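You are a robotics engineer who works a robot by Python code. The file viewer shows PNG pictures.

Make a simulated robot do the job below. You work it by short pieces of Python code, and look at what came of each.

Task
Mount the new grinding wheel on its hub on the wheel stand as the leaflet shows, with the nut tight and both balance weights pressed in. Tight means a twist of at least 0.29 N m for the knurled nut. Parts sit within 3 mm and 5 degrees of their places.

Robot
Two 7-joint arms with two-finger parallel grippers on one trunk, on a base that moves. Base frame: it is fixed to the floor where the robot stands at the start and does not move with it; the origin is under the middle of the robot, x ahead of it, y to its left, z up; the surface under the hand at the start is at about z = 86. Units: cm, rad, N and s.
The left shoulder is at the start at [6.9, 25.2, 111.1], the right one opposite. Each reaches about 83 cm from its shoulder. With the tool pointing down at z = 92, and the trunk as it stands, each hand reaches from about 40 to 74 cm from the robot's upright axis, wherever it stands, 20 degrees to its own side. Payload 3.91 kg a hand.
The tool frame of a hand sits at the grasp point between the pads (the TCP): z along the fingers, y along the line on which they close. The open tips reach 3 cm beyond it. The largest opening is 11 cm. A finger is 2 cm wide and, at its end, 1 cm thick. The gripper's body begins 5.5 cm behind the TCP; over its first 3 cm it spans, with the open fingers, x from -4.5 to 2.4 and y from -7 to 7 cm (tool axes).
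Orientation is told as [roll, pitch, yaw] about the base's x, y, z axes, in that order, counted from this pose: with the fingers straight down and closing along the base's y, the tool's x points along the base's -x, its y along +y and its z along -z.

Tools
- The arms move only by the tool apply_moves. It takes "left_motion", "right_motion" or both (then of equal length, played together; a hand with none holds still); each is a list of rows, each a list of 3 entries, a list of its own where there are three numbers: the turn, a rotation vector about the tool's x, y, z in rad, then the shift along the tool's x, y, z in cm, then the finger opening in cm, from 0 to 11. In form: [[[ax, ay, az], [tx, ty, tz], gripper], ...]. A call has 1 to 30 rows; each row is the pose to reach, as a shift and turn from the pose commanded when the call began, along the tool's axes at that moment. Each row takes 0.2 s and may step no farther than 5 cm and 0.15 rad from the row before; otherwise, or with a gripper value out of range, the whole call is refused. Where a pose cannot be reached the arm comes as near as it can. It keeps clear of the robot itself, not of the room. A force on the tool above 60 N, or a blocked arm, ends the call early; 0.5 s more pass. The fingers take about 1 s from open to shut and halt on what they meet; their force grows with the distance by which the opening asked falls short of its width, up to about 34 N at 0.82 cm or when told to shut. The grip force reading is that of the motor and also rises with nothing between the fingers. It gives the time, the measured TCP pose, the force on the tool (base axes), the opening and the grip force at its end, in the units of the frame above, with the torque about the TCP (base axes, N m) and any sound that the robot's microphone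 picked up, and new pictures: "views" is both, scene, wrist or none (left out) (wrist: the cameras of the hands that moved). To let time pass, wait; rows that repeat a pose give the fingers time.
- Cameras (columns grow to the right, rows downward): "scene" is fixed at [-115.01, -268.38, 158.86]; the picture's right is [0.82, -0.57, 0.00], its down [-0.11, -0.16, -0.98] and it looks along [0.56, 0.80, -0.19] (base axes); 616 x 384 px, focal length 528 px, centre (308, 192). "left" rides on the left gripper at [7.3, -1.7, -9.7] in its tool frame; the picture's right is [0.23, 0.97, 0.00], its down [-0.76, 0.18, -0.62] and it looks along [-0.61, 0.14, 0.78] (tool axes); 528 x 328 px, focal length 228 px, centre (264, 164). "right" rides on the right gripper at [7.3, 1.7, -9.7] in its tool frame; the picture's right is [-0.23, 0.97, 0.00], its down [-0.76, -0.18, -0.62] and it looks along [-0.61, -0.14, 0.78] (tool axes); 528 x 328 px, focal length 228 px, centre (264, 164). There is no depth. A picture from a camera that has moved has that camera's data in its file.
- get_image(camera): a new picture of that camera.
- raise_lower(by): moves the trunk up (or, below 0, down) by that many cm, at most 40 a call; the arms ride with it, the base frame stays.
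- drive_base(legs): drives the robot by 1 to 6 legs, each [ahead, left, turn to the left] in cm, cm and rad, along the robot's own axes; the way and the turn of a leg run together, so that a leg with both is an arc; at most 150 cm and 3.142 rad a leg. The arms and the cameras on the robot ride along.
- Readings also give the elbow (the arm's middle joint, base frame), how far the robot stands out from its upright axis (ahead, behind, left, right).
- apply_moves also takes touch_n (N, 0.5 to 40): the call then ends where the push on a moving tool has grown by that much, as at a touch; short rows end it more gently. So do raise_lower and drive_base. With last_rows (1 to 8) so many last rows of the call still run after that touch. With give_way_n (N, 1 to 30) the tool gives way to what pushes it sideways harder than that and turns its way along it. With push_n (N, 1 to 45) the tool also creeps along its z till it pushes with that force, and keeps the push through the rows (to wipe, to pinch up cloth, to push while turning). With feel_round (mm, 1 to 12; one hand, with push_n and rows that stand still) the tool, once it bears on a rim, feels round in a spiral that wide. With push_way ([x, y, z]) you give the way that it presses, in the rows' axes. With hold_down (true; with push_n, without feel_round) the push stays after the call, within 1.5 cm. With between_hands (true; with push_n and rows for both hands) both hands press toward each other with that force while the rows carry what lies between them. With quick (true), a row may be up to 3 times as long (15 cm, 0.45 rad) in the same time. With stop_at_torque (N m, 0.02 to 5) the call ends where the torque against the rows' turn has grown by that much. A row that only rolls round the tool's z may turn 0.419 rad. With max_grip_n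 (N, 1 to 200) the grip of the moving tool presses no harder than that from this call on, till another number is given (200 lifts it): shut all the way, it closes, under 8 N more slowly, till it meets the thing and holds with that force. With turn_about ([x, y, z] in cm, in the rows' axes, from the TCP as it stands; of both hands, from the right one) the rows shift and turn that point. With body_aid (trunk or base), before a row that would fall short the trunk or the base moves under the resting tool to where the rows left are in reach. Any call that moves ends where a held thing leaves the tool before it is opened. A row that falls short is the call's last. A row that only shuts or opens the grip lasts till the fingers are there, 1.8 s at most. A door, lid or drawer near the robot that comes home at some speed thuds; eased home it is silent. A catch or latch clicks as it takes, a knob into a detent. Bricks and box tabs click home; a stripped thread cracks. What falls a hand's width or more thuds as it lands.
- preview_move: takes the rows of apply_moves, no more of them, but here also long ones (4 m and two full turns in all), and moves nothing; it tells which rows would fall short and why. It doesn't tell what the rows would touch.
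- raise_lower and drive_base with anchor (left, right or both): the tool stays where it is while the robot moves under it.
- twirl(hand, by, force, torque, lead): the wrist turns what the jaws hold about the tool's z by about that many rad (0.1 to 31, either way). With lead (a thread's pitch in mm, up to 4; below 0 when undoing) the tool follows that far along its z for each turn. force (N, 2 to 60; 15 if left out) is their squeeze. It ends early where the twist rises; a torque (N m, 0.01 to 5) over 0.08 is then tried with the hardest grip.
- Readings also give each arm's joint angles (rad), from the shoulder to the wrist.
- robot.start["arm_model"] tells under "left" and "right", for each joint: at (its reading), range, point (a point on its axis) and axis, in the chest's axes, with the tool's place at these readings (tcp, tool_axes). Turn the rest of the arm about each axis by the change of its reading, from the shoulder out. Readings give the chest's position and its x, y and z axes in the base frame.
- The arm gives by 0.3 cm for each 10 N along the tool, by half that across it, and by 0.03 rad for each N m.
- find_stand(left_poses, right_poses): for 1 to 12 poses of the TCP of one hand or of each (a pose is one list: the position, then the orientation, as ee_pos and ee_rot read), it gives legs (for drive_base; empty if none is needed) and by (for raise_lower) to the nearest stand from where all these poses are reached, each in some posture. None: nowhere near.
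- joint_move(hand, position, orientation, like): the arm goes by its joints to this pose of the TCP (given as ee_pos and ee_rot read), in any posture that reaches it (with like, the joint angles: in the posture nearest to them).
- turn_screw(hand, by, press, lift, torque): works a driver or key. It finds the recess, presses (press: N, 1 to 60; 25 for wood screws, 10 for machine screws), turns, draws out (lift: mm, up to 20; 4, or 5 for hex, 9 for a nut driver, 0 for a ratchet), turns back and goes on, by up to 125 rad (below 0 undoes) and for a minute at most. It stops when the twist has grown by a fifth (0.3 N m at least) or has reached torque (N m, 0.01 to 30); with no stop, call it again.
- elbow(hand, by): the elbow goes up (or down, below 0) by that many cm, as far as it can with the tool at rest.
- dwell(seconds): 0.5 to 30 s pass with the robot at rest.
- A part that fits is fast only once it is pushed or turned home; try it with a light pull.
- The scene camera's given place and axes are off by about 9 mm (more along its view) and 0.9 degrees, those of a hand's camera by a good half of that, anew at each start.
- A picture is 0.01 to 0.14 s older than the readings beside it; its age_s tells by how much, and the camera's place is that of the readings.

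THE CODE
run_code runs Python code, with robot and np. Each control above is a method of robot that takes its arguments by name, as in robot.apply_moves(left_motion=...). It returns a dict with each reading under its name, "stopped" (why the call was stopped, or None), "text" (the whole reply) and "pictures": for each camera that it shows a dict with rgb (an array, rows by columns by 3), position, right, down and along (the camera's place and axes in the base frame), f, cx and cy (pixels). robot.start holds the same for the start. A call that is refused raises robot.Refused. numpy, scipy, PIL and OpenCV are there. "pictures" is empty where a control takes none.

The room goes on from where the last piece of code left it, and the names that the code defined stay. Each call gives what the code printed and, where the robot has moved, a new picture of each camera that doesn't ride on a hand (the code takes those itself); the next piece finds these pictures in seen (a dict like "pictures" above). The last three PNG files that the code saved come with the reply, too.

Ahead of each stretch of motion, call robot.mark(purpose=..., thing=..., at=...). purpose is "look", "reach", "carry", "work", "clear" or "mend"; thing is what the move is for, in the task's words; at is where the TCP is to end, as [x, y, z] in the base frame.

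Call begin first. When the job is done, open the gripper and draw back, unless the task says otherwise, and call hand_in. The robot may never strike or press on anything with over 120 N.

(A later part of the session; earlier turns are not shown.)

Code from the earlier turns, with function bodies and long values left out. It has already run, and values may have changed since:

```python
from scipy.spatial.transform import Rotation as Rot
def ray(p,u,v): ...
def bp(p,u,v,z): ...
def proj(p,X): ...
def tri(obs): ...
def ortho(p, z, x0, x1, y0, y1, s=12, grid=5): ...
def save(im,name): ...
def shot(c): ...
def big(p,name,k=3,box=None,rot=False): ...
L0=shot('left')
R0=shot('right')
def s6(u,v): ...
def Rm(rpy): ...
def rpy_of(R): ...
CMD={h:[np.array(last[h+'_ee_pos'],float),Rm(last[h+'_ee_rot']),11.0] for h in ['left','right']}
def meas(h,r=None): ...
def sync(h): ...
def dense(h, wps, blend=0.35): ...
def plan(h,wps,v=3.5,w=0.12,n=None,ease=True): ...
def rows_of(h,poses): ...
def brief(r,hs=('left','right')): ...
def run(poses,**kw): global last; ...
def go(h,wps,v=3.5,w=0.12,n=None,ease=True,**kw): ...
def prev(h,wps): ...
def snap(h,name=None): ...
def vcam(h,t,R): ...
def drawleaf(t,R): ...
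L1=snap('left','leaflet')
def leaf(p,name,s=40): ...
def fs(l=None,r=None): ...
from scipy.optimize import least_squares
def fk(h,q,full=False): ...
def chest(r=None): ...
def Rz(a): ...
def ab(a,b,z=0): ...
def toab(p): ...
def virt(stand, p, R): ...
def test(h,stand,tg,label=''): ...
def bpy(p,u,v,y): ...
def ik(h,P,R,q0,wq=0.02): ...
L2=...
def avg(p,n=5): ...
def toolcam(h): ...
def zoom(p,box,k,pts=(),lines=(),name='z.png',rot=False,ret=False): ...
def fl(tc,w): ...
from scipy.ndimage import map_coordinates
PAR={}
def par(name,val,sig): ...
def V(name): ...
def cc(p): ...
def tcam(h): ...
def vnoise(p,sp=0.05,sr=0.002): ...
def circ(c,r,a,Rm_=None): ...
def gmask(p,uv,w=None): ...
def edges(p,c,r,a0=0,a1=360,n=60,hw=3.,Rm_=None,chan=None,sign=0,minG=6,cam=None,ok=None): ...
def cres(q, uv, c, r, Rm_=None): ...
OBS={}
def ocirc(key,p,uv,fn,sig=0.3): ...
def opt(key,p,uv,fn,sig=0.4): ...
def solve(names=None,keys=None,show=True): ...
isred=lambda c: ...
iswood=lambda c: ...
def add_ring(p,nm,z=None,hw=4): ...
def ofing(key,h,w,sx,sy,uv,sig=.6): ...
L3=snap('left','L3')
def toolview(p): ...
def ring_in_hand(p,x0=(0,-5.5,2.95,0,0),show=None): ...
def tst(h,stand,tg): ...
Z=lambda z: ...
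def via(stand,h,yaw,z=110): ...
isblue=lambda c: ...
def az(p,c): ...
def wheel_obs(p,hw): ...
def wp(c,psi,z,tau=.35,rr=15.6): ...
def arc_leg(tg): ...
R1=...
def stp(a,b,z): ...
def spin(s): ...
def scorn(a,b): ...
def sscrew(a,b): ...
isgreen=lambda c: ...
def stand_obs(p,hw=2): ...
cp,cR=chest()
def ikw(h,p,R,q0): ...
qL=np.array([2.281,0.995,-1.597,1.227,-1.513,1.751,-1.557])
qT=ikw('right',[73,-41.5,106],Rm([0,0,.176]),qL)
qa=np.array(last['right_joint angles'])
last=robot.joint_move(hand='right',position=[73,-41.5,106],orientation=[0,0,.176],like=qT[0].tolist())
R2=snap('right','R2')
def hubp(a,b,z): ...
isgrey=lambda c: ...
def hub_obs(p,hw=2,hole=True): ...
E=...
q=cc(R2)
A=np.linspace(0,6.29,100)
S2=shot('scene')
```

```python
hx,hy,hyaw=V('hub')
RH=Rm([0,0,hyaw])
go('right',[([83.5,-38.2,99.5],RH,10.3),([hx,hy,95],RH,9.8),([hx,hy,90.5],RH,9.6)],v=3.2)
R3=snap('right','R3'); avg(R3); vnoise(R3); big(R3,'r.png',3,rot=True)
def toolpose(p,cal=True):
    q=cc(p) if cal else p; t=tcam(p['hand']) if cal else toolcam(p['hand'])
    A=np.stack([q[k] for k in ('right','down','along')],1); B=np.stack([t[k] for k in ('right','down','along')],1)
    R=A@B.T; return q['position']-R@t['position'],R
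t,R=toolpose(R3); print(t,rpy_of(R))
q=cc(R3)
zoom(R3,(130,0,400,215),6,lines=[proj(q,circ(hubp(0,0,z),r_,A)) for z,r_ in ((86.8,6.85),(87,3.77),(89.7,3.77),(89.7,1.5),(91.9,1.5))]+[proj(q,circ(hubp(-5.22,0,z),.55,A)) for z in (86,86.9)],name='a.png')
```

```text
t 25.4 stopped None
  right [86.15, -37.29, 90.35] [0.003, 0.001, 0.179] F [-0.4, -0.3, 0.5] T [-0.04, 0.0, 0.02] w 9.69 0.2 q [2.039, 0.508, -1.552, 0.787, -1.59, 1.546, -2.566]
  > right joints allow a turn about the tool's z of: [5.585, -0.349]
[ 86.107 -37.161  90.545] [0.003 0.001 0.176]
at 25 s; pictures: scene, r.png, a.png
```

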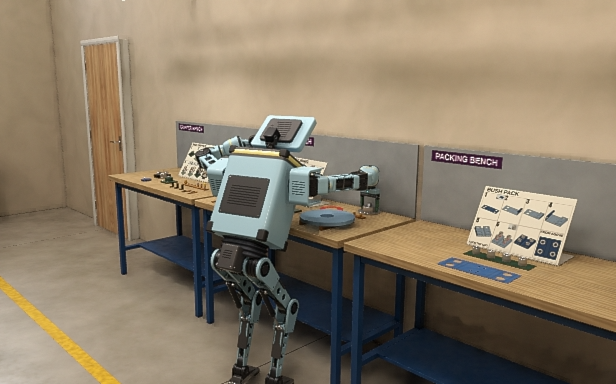

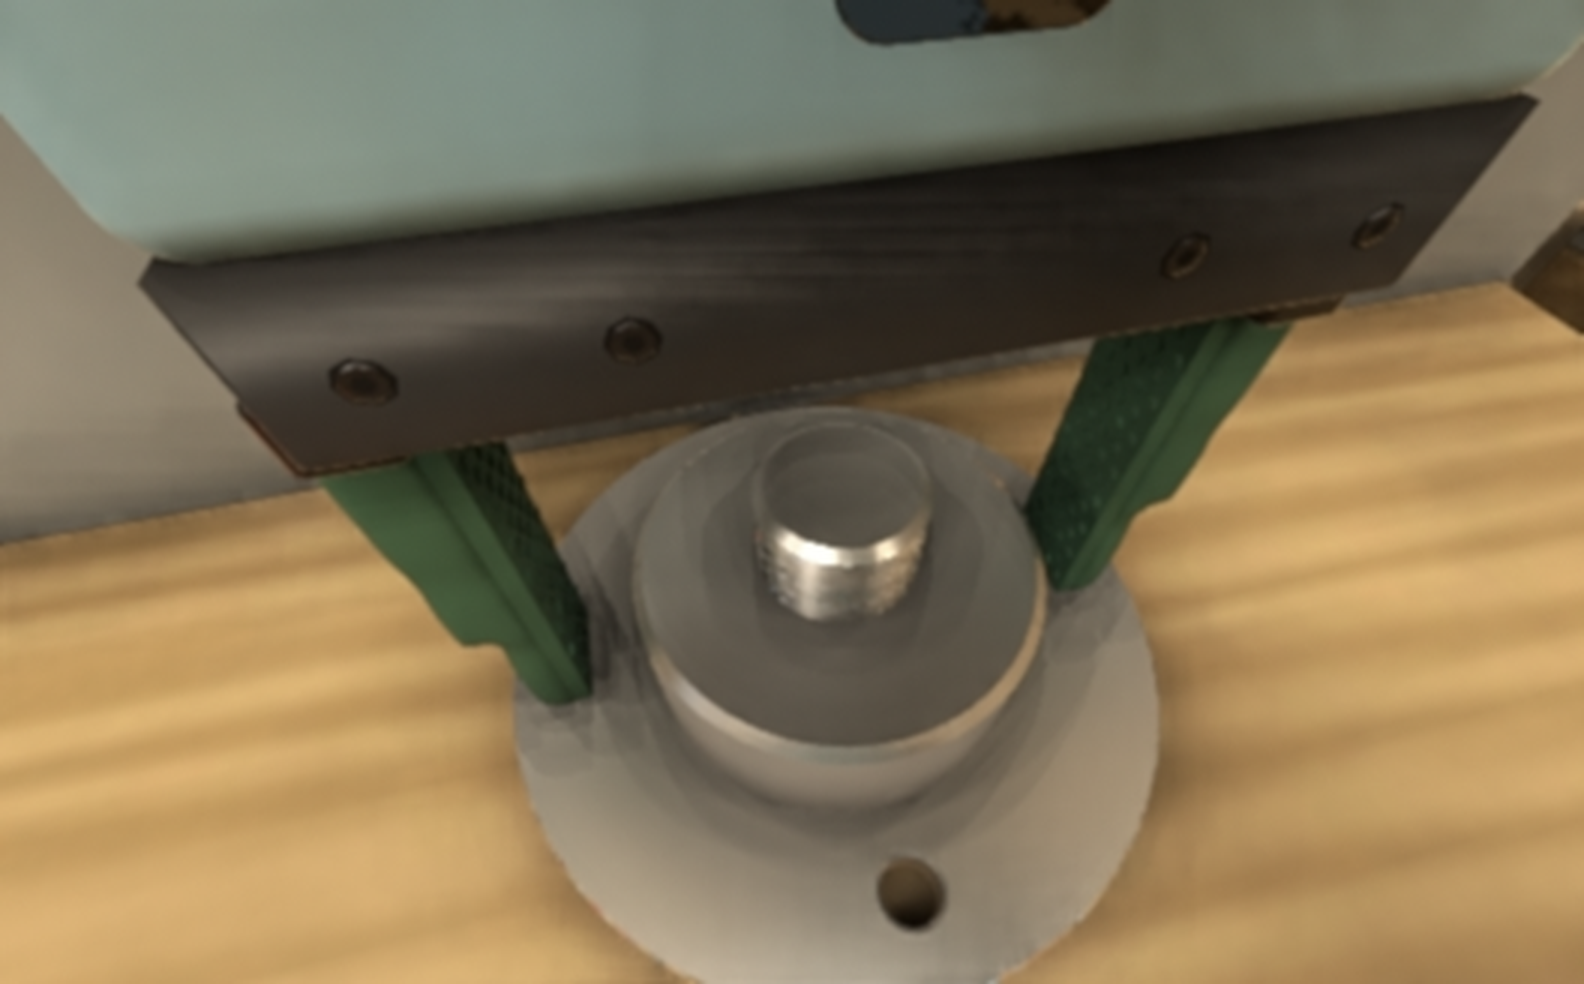

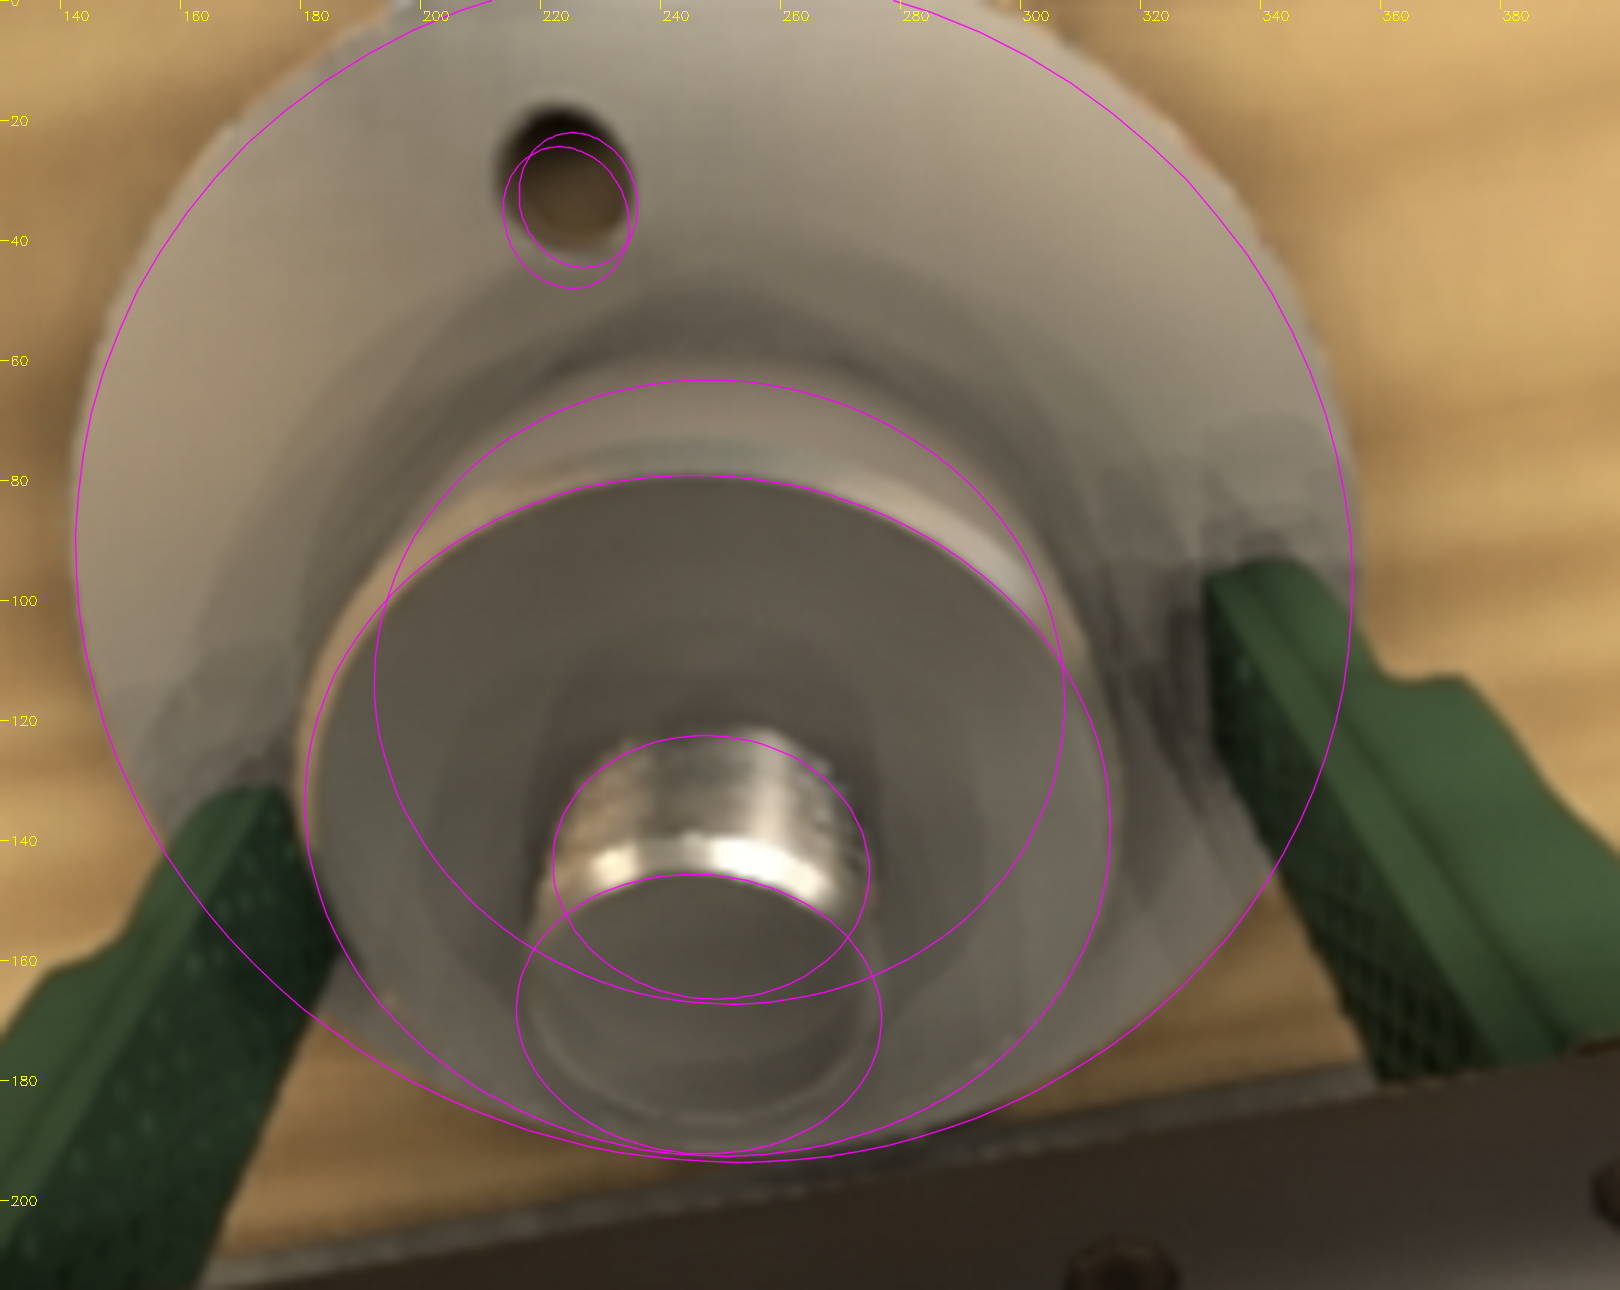

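```python
for i in range(3): print(shot('right')['position'],R3['position'])
for p in (L0,L1,L2,L3,R0,R1,R2,R3): PAR['v_'+p['name']][2][:]=[.07,.07,.07,.0025,.0025,.0025]
par('hubd',[6.85,86.95,0.57],np.array([.3,.3,.1])); par('boss',[3.6,89.8,3.78,1.35,91.9],np.array([.2,.4,.02,.2,.4]))
def hub_close(p,hw=3,pose=None,cam=None):
    a0=az(p,V('hub')) 
    fn=lambda: (hubp(0,0,V('hubd')[1]),V('hubd')[0])
    uv=edges(p,*fn(),n=90,hw=hw,chan=[1,0,-1],sign=1,minG=6,ok=lambda a,b: a[0]<1.45*a[2] and b[0]>1.6*b[2])
    ocirc(p['name']+'_hubf',p,uv,fn)
    fh=lambda: (hubp(-V('std')[2],0,V('hubd')[1]),V('hubd')[2])
    u2=edges(p,*fh(),a0-90,a0+90,n=16,hw=hw+2,chan=[1,1,1],sign=1,minG=10); ocirc(p['name']+'_hubh',p,u2,fh)
    fb=lambda: (hubp(-V('std')[2],0,86.0),V('hubd')[2])
    u5=edges(p,*fb(),a0+130,a0+230,n=8,hw=hw,chan=[1,1,1],sign=1,minG=10); ocirc(p['name']+'_hubh2',p,u5,fb,.5)
    ft=lambda: (hubp(0,0,V('boss')[1]),V('boss')[0])
    u3=edges(p,*ft(),a0-80,a0+80,n=40,hw=hw,chan=[1,1,1],sign=1,minG=10); ocirc(p['name']+'_boss',p,u3,ft)
    fs_=lambda: (hubp(0,0,V('boss')[4]),V('boss')[3])
    u4=edges(p,*fs_(),a0-50,a0+50,n=12,hw=hw,chan=[1,1,1],sign=1,minG=20); ocirc(p['name']+'_stud',p,u4,fs_,.6)
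    return np.vstack([uv,u2,u3,u4,u5])
fh2=lambda: (hubp(-V('std')[2],0,(V('hubd')[1]+86)/2),V('hubd')[2])
del OBS['R2_hubh']; opt('R2hole',R2,(283.5,117.1),lambda: hubp(-V('std')[2],0,(V('hubd')[1]+86)/2),.4)
ft=lambda: (hubp(0,0,V('boss')[1]),V('boss')[0])
ocirc('R2_boss',R2,np.array([[290,138.6],[295,138.4],[301,139.6],[306,141.7],[310,144.2]]),ft,.6)
fs_=lambda: (hubp(0,0,V('boss')[4]),V('boss')[3])
ocirc('R2_stud',R2,np.array([[286,163],[290,161.6],[295,161.5],[299,162.5]]),fs_,.6)
for hw in (5,2.5):
    E=hub_close(R3,hw); solve(show=['cam_right','hub','hubd','boss','v_R2','v_R3','std'] if hw<3 else False)
q=cc(R3); t,R=toolpose(R3); print(t,rpy_of(R)); print('hub in tool',R.T@(hubp(0,0,86)-t))
zoom(R3,(130,0,400,215),6,pts=E,lines=[proj(q,circ(hubp(0,0,z),r_,A)) for z,r_ in ((V('hubd')[1],V('hubd')[0]),(V('hubd')[1],3.78),(V('boss')[1],V('boss')[0]),(V('boss')[1]-.2,3.78),(V('boss')[1],1.5),(V('boss')[4],V('boss')[3]))]+[proj(q,circ(hubp(-5.22,0,z),V('hubd')[2],A)) for z in (86,V('hubd')[1])],name='a.png')
```

```text
[ 78.69 -36.78 100.26] [ 78.69 -36.78 100.26]
[ 78.69 -36.78 100.26] [ 78.69 -36.78 100.26]
[ 78.69 -36.78 100.26] [ 78.69 -36.78 100.26]
cam_right [ 0.609  0.253 -0.091  0.003  0.002  0.008] +- [0.033 0.047 0.056 0.002 0.002 0.002]
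std [91.883  6.568  5.227 92.421  8.041 86.859  6.81  87.374] +- [0.084 0.033 0.019 0.086 0.079 0.192 0.021 0.083]
v_R2 [-0.058  0.068 -0.037  0.001  0.001  0.001] +- [0.054 0.052 0.048 0.002 0.002 0.002]
hub [ 86.015 -37.325   0.176] +- [0.073 0.053 0.003]
hubd [ 6.847 86.662  0.602] +- [0.019 0.059 0.006]
v_R3 [ 0.122 -0.002 -0.106 -0.     0.001 -0.   ] +- [0.055 0.052 0.048 0.002 0.002 0.002]
boss [ 3.62  89.697  3.78   1.349 91.761] +- [0.014 0.06  0.02  0.065 0.119]
{'L0_bl0': 0.26, 'L0_bl1': 0.22, 'L1_bl0': 0.23, 'L1_bl1': 0.25, 'L2_bl0': 0.18, 'L2_bl1': 0.23, 'L0_br0': 0.18, 'L0_br1': 0.17, 'f1': 0.28, 'f2': 0.31, 'f3': 0.21, 'f4': 0.18, 'f5': 0.08, 'f6': 0.04, 'f7': 0.19, 'L3_bl0': 0.3, 'L3_bl1': 0.33, 'g1': 0.27, 'g2': 0.18, 'g3': 0.2, 'g4': 0.01, 'L0p1': 0.25, 'L0p2': 0.39, 'R0p1': 0.35, 'R0p2': 0.28, 'L0s0': 0.2, 'L0s1': 0.24, 'L0s2': 0.11, 'L0s3': 0.25, 'R0s0': 0.17, 'R0s1': 0.2, 'R0s2': 0.28, 'R1s': 0.72, 'L0c1': 0.07, 'L0c2': 0.04, 'L0_sttop': 0.51, 'R0_sttop': 0.12, 'L0_wh0': 0.17, 'R0_wh0': 0.34, 'R0_wh1': 0.28, 'R0_wh2': 0.18, 'R0_wh3': 0.3, 'R1_wh0': 0.17, 'R1_wh2': 0.3, 'R1_wh3': 0.24, 'R0_br0': 0.21, 'R0_br1': 0.51, 'R1_br0': 0.19, 'R2_br0': 0.21, 'R2_br1': 0.23, 'R1hole': 0.46, 'R2_hubf': 0.23, 'R2_hubb': 0.48, 'R1_hubf': 0.21, 'R1_hubb': 0.32, 'R2hole': 0.2, 'R2_boss': 0.49, 'R2_stud': 0.48, 'R3_hubf': 0.32, 'R3_hubh': 0.3, 'R3_hubh2': 1.28, 'R3_boss': 0.12, 'R3_stud': 0.19}
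[ 86.224 -37.163  90.435] [0.003 0.002 0.176]
hub in tool [ 0.226 -0.135  4.435]
at 25 s; pictures: a.png
```

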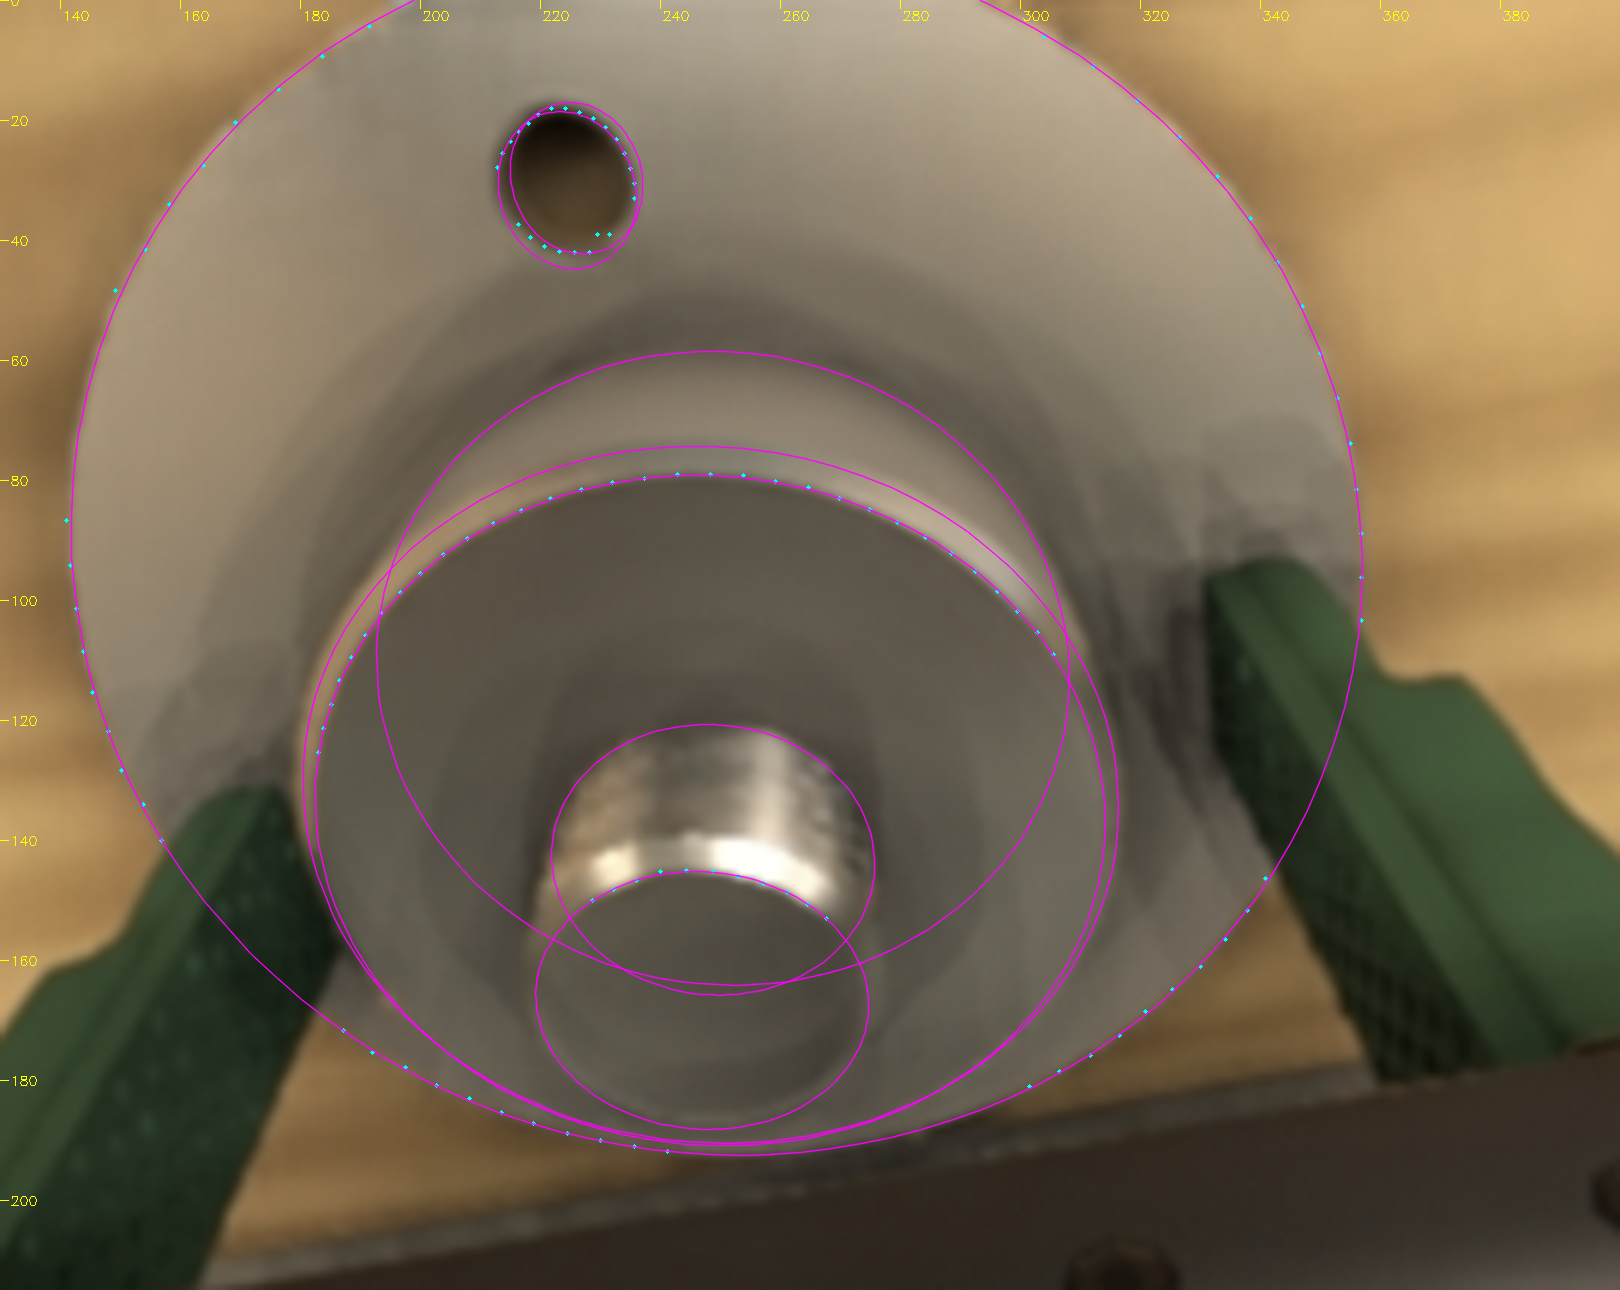

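```python
p,R,_=CMD['right']
p2=p+R@np.array([0.2,-0.12,0.1])
run({'right':[(p2,R,8.4),(p2,R,0),(p2,R,0)]})
print(last['right_grip_width'])
if last['right_grip_width']>7:
    robot.mark(purpose='carry',thing='hub',at=[44.27,-8.11,96.4])
    go('right',[(p2+[0,0,3],R,0),(p2+[-4,0,8.5],R,0)],v=2.5)
    R4=snap('right','R4'); avg(R4); big(R4,'r.png',3,rot=True)
def hub_in_hand(p,x0=(0,0,4.35,0,0,0),name='a.png',okf=None):
    # hub base centre in tool frame, tilt x,y, spin
    q=toolview(p); x=np.array(x0,float); H=V('hubd'); B=V('boss')
    M=lambda x: Rot.from_rotvec([x[3],x[4],0]).as_matrix()@Rz(x[5])
    def cs(x):
        m=M(x); o=x[:3]
        return [(o+m@[0,0,-(H[1]-86)],H[0],m),(o+m@[V('std')[2],0,-(H[1]-86)],H[2],m),(o+m@[0,0,-(B[1]-86)],B[0],m),(o+m@[0,0,-(B[4]-86)],B[3],m)]
    for hw in (5,3,2):
        c=cs(x)
        E=[edges(p,c[0][0],c[0][1],n=90,hw=hw,Rm_=c[0][2],cam=q,minG=8,chan=[1,0,-1],sign=1,ok=okf or (lambda a,b: a[0]<1.45*a[2] and a[0]>=a[1] and b[0]>1.6*b[2])),
           edges(p,c[1][0],c[1][1],-90,90,n=16,hw=hw,Rm_=c[1][2],cam=q,minG=8),
           edges(p,c[2][0],c[2][1],-80,80,n=40,hw=hw,Rm_=c[2][2],cam=q,chan=[1,1,1],sign=1,minG=10),
           edges(p,c[3][0],c[3][1],-50,50,n=12,hw=hw,Rm_=c[3][2],cam=q,chan=[1,1,1],sign=1,minG=20)]
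        f=lambda x: np.concatenate([cres(q,e_,*c_) for e_,c_ in zip(E,cs(x)) if len(e_)]+[x[3:5]/0.02])
        s=least_squares(f,x,loss='soft_l1',f_scale=.3); x=s.x
    print('hub in tool',x,[len(e_) for e_ in E],np.sqrt(np.mean(s.fun**2)))
    if name: zoom(p,(130,0,400,215),5,pts=np.vstack(E),lines=[proj(q,circ(c_[0],c_[1],A,c_[2])) for c_ in cs(x)],name=name)
    return x
xh=hub_in_hand(R4)
```

```text
t 26.3 stopped None
  right [85.88, -37.59, 90.52] [0.003, -0.001, 0.177] F [0.0, 0.3, -0.5] T [-0.05, 0.03, -0.02] w 7.52 34.2 q [2.039, 0.522, -1.552, 0.81, -1.592, 1.545, -2.553]
  > right joints allow a turn about the tool's z of: [5.411, -0.349]
7.52
t 28.5 stopped None
  right [81.78, -37.57, 98.98] [-0.002, 0.002, 0.177] F [0.2, 0.2, -22.9] T [-0.02, -0.03, 0.02] w 7.52 34.2 q [2.185, 0.639, -1.552, 1.11, -1.529, 1.688, -2.367]
  > right joints allow a turn about the tool's z of: [5.411, -0.524]
hub in tool [ 0.09  -0.008  4.436  0.005  0.002 -0.009] [35, 14, 36, 9] 0.3838866275024317
at 29 s; pictures: scene, r.png, a.png
```

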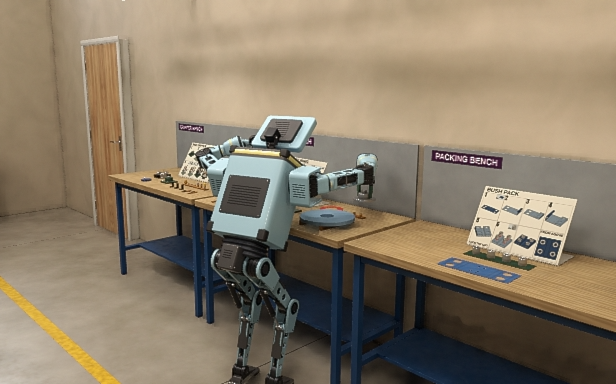

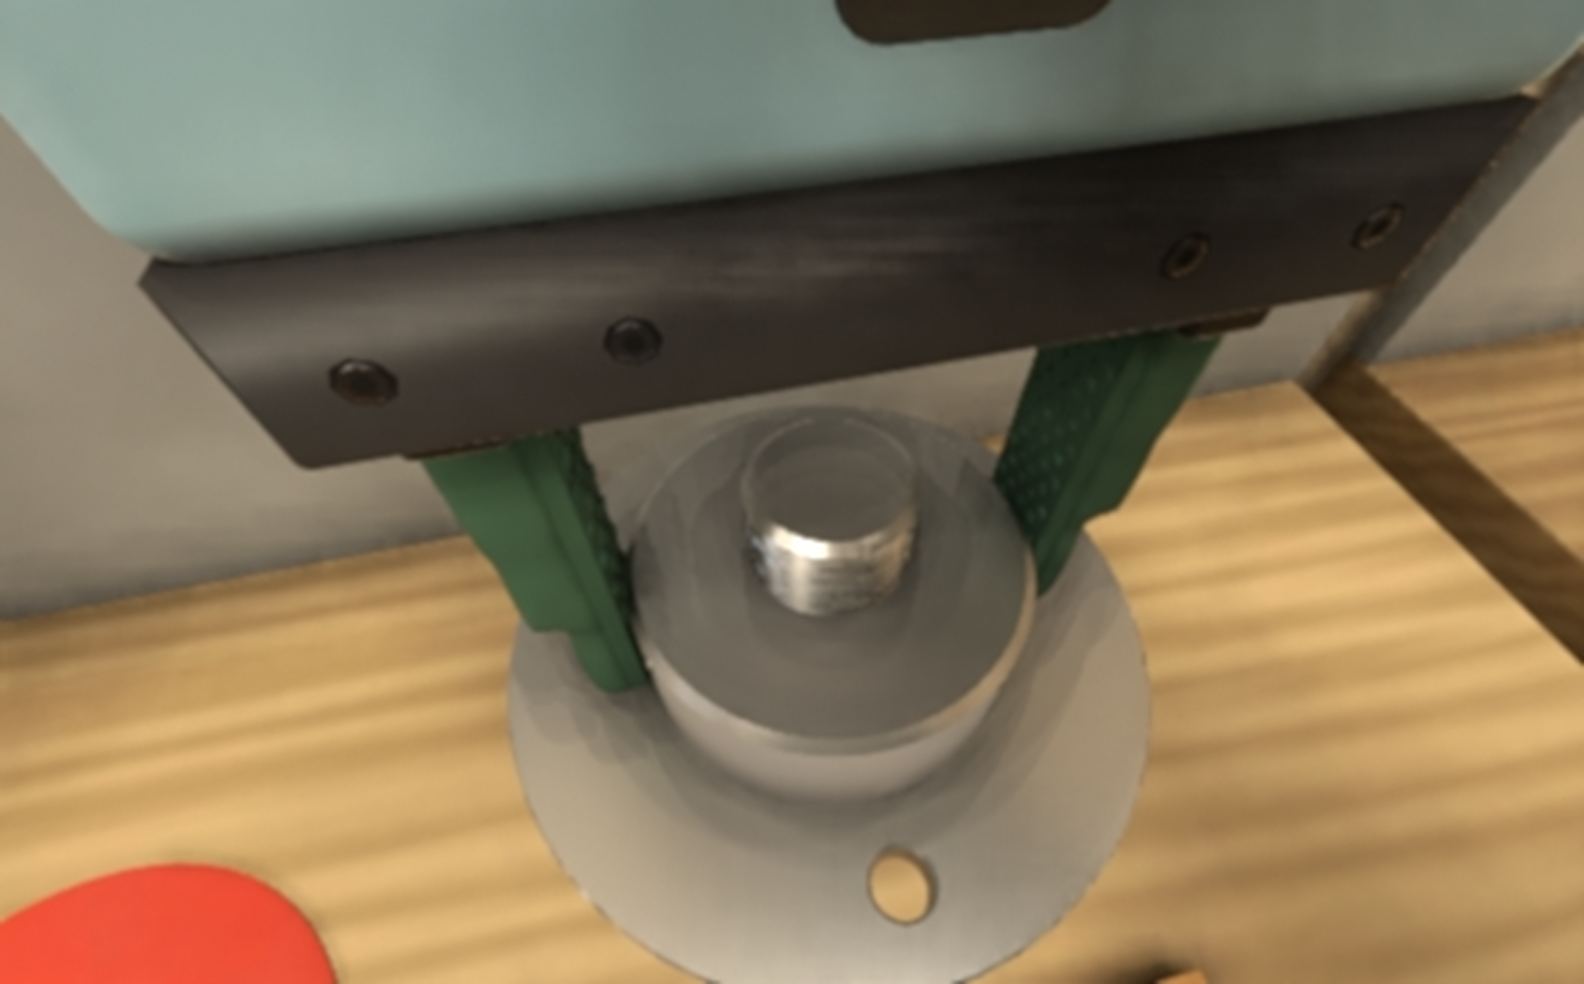

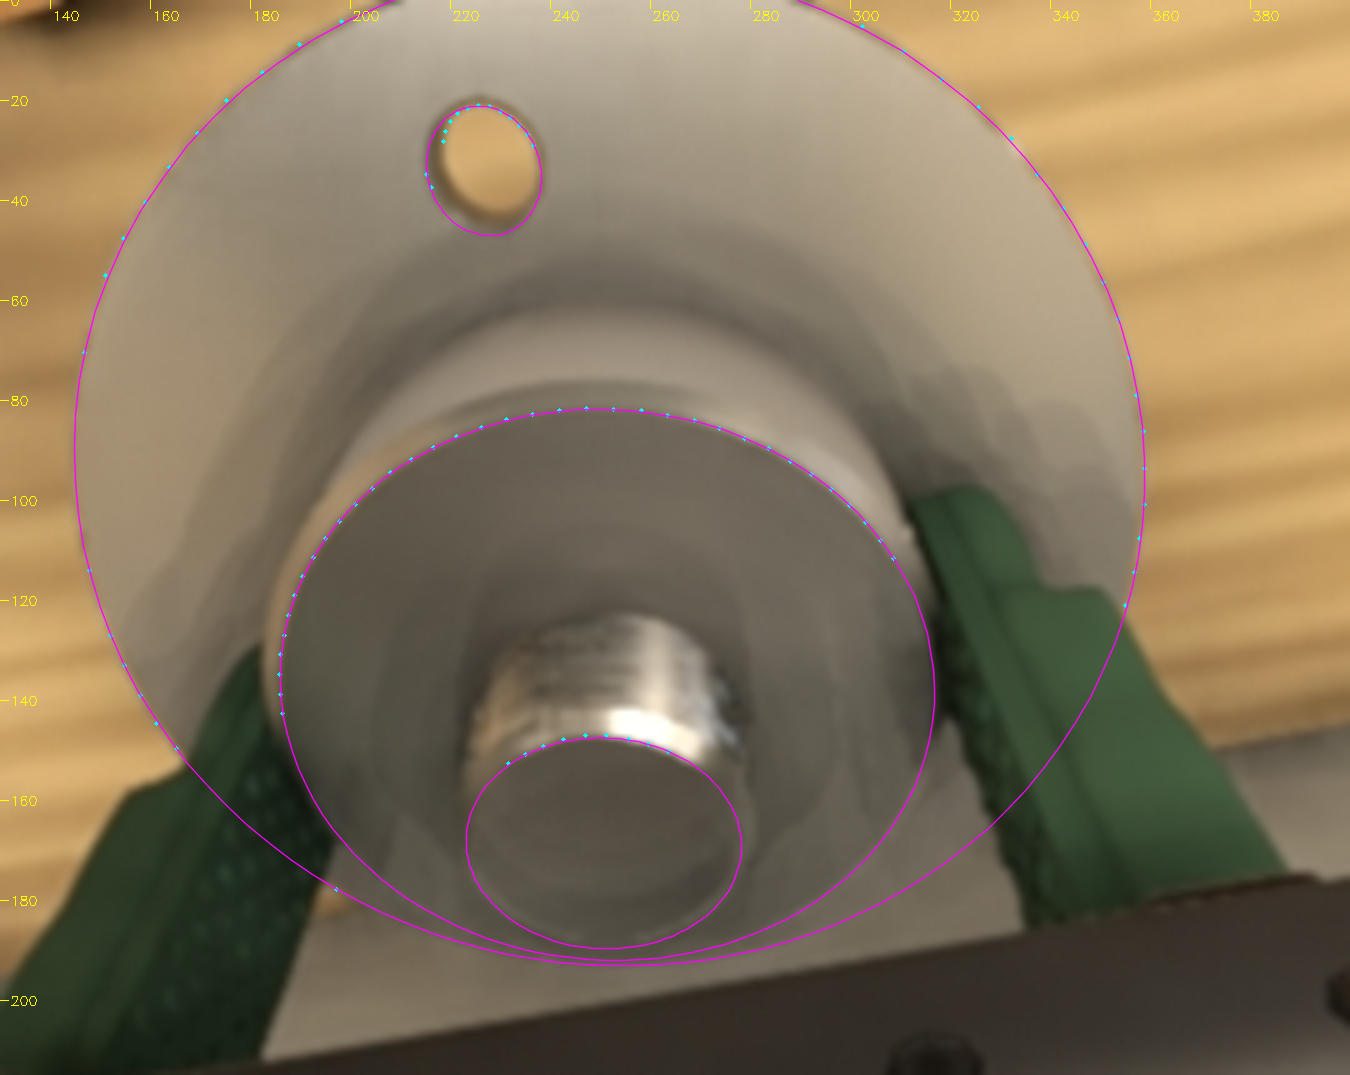

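```python
sx,sy,syaw=V('st')
RP=Rm([0,0,syaw-np.pi/2])
wr=[([66,-29,102],Rm([0,0,-0.55]),0),([47,-11,101.5],Rm([0,0,-1.3]),0),([sx,sy,99.0],RP,0)]
wl=[([32,18.5,108],CMD['left'][1],0)]
pr=plan('right',wr,v=3.3,w=0.12); n=len(pr)
pl=plan('left',wl,n=8); pl=pl+[pl[-1]]*(n-8)
r=robot.preview_move(left_motion=rows_of('left',pl),right_motion=rows_of('right',pr)); print(n,r['text'])
if 'every row' in r['text']:
    run({'left':pl,'right':pr})
    R5=snap('right','R5'); avg(R5); vnoise(R5,.07,.0025); big(R5,'r.png',3,rot=True)
    q=cc(R5); t,R=toolpose(R5); print(t,rpy_of(R))
    zoom(R5,(190,0,270,70),14,lines=[proj(q,circ(spin(1),.5,A))],name='a.png')
```

```text
17 every row is in reach
t 33.0 stopped None
  left [31.92, 18.56, 107.94] [-0.006, 0.004, 1.772] F [0.5, -0.6, -0.6] T [0.01, 0.01, -0.01] w 3.27 4.2 q [2.368, 1.232, -1.461, 1.812, -1.37, 1.916, -1.22]
  right [44.08, -8.38, 99.08] [-0.004, -0.003, -1.391] F [-0.3, 0.7, -21.9] T [-0.06, -0.01, 0.04] w 7.52 34.2 q [2.251, -0.106, -1.571, 1.41, -1.389, 1.583, 0.241]
  > left joints allow a turn about the tool's z of: [1.745, -4.189]
  > right joints allow a turn about the tool's z of: [2.793, -3.142]
[44.11  -8.226 99.159] [-0.003 -0.001 -1.393]
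at 33 s; pictures: scene, r.png, a.png
```

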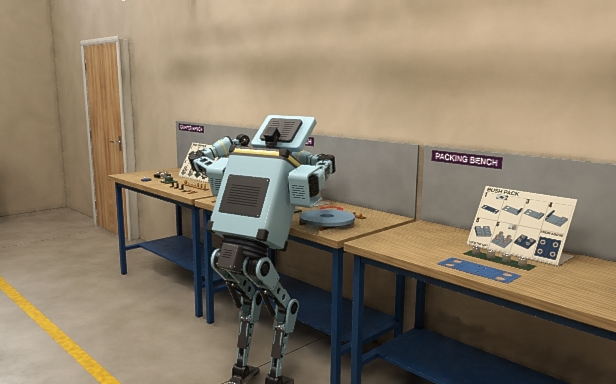

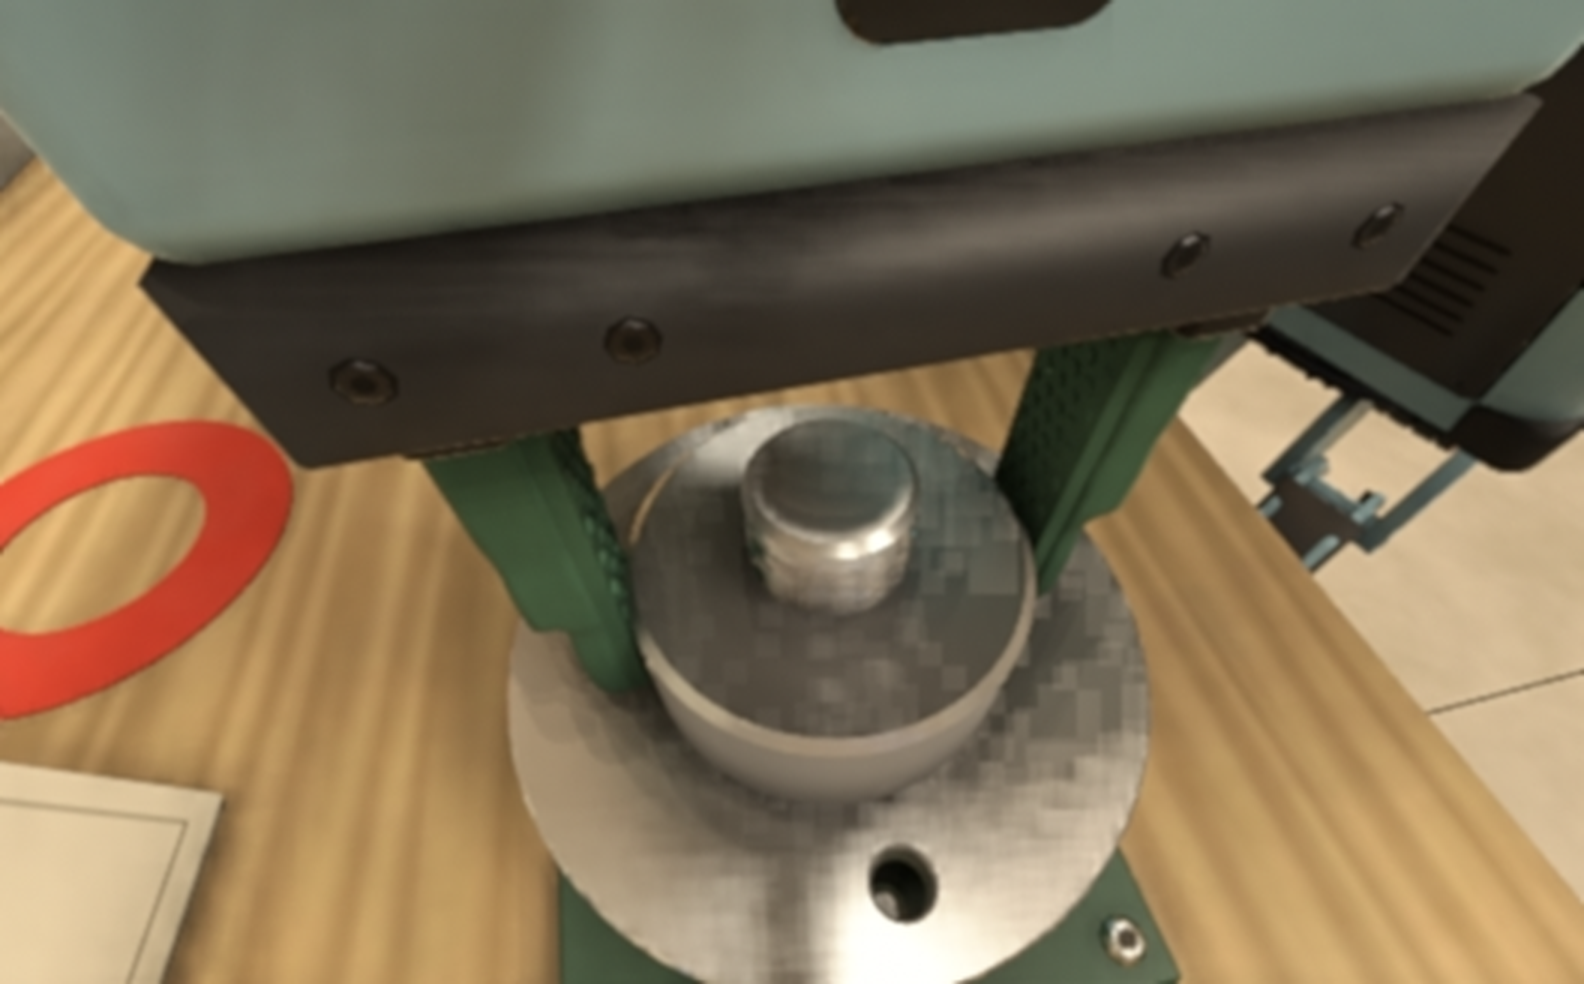

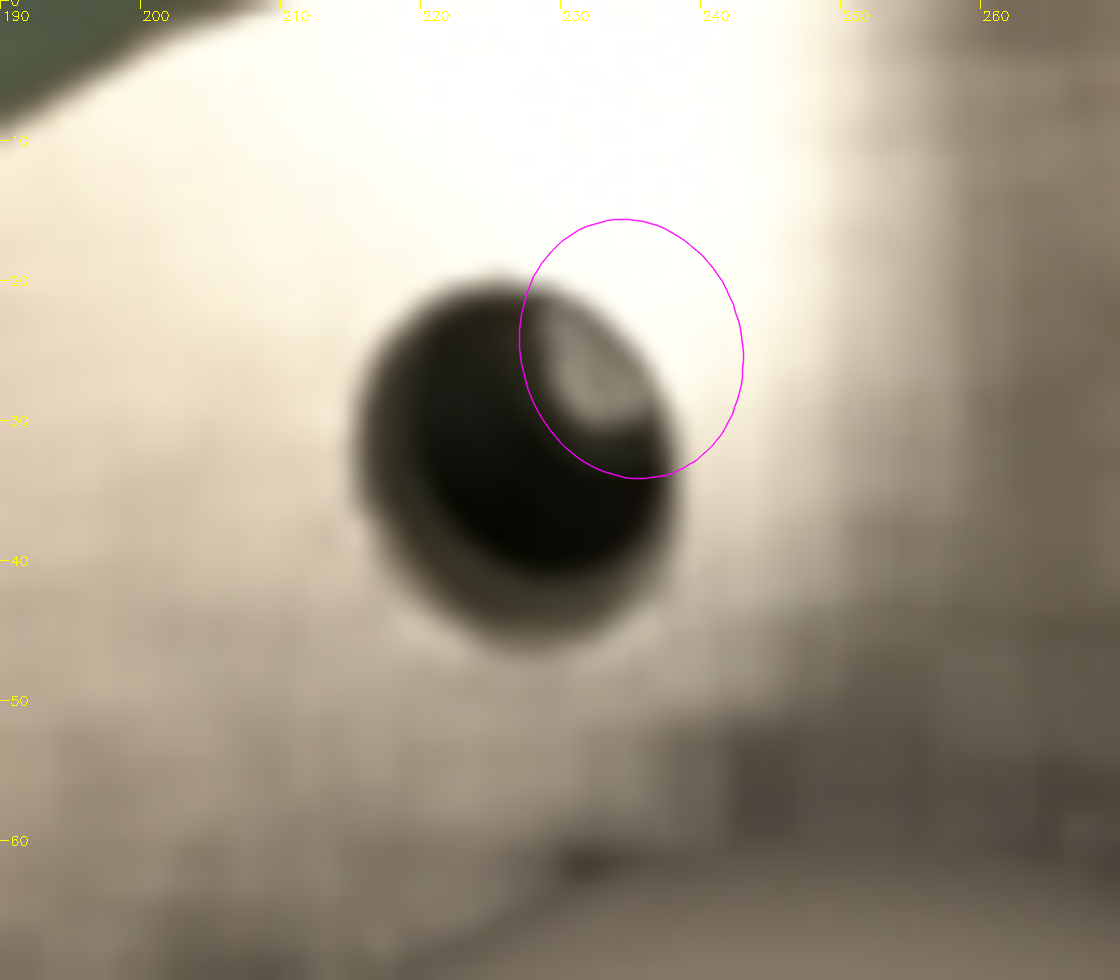

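```python
def ledges(p,X0,X1,n=12,hw=3,chan=[1,0,0],minG=15,ok=None):
    q=cc(p); a,b=proj(q,[X0,X1]); tg=(b-a)/np.linalg.norm(b-a); nr=np.array([tg[1],-tg[0]])
    s=np.arange(-hw-1,hw+1.01,.125); im=p['rgb'].astype(float); res=[]
    for t in np.linspace(0,1,n):
        uv=a+t*(b-a)
        if not gmask(p,uv[None])[0]: continue
        xy=uv+s[:,None]*nr-.5
        pr=np.stack([map_coordinates(im[...,k],[xy[:,1],xy[:,0]],order=1,mode='nearest') for k in range(3)],1)
        G=np.abs((pr[8:]-pr[:-8])@np.array(chan,float)); ss=s[4:-4]; j=np.argmax(G)
        if G[j]<minG or j<2 or j>len(G)-3: continue
        if ok and not (ok(pr[0],pr[-1]) or ok(pr[-1],pr[0])): continue
        lo,hi=max(j-6,0),min(j+7,len(G)); wv=np.clip(G[lo:hi]-.5*G[j],0,None)
        res.append(uv+nr*(wv@ss[lo:hi])/wv.sum())
    return np.array(res).reshape(-1,2)
def oline(key,p,uv,fn,sig=.4):
    def f():
        a,b=proj(cc(p),np.array(fn())); tg=(b-a)/np.linalg.norm(b-a); return (uv-a)@np.array([tg[1],-tg[0]])
    if len(uv): OBS[key]=(f,sig*max(1,np.sqrt(len(uv)/4)))
E=[]
for s in (1,-1):
    uv=ledges(R5,scorn(s,.55),scorn(s,.95),ok=lambda a,b: isgreen(a) and b[0]>110); E.append(uv)
    oline(f'R5_e{s}',R5,uv,lambda s=s:(scorn(s,-1),scorn(s,1)))
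uv=ledges(L0,scorn(1,.55),scorn(1,.95),ok=lambda a,b: isgreen(a) and b[0]>110); oline('L0_e',L0,uv,lambda:(scorn(1,-1),scorn(1,1)))
opt('R5s',R5,(152.7,14.7),lambda: sscrew(-1,1),.6)
add_ring(R5,'br',hw=3)
def solve2(show,**kw):
    import io,contextlib
    buf=io.StringIO()
    with contextlib.redirect_stdout(buf): solve(show=show,**kw)
    print('\n'.join(buf.getvalue().split('\n')[:-2]))
def resid(pref): print({k:round(float(np.sqrt(np.mean(OBS[k][0]()**2))),2) for k in OBS if k.startswith(pref)})
solve2(['cam_right','st','std','v_R5']); resid('R5')
q=cc(R5); t,R=toolpose(R5); print(t,rpy_of(R))
xh2=hub_in_hand(R5,xh,name=None)
a=zoom(R5,(125,0,245,60),12,pts=np.vstack(E+[proj(q,sscrew(-1,1))]),lines=[proj(q,circ(spin(1),.4,A))],ret=True)
b=zoom(R5,(250,0,370,60),12,pts=np.vstack(E),ret=True); save(np.vstack([a,b]),'a.png')
for x_ in (xh,xh2):
    M=Rot.from_rotvec([x_[3],x_[4],0]).as_matrix()@Rz(x_[5])
    print('hub centre',t+R@x_[:3],'holes',t+R@(x_[:3]+M@[5.227,0,0]),t+R@(x_[:3]-M@[5.227,0,0]))
print('pins',spin(1),spin(-1))
```

```text
cam_right [ 0.621  0.27  -0.088  0.004  0.001  0.008] +- [0.031 0.044 0.051 0.002 0.001 0.001]
st [44.186 -8.088  0.177] +- [0.047 0.042 0.002]
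std [91.89   6.569  5.226 92.431  8.034 86.934  6.812 87.385] +- [0.079 0.032 0.019 0.083 0.077 0.167 0.019 0.076]
v_R5 [ 0.037 -0.055 -0.    -0.     0.001 -0.   ] +- [0.053 0.053 0.05  0.002 0.002 0.002]
{'R5_e-1': 0.14, 'R5s': 0.13, 'R5_br0': 0.34, 'R5_br1': 0.23}
[44.14  -8.284 99.162] [-0.003 -0.001 -1.394]
hub in tool [ 0.13   0.043  4.318  0.001  0.009 -0.007] [38, 16, 37, 11] 0.5496226629662652
hub centre [44.101 -8.203 94.726] holes [43.133 -3.066 94.732] [ 45.069 -13.34   94.72 ]
hub centre [44.145 -8.154 94.843] holes [43.19  -3.015 94.888] [ 45.1   -13.293  94.799]
pins [43.268 -2.944 92.431] [ 45.104 -13.232  92.431]
at 33 s; pictures: a.png
```

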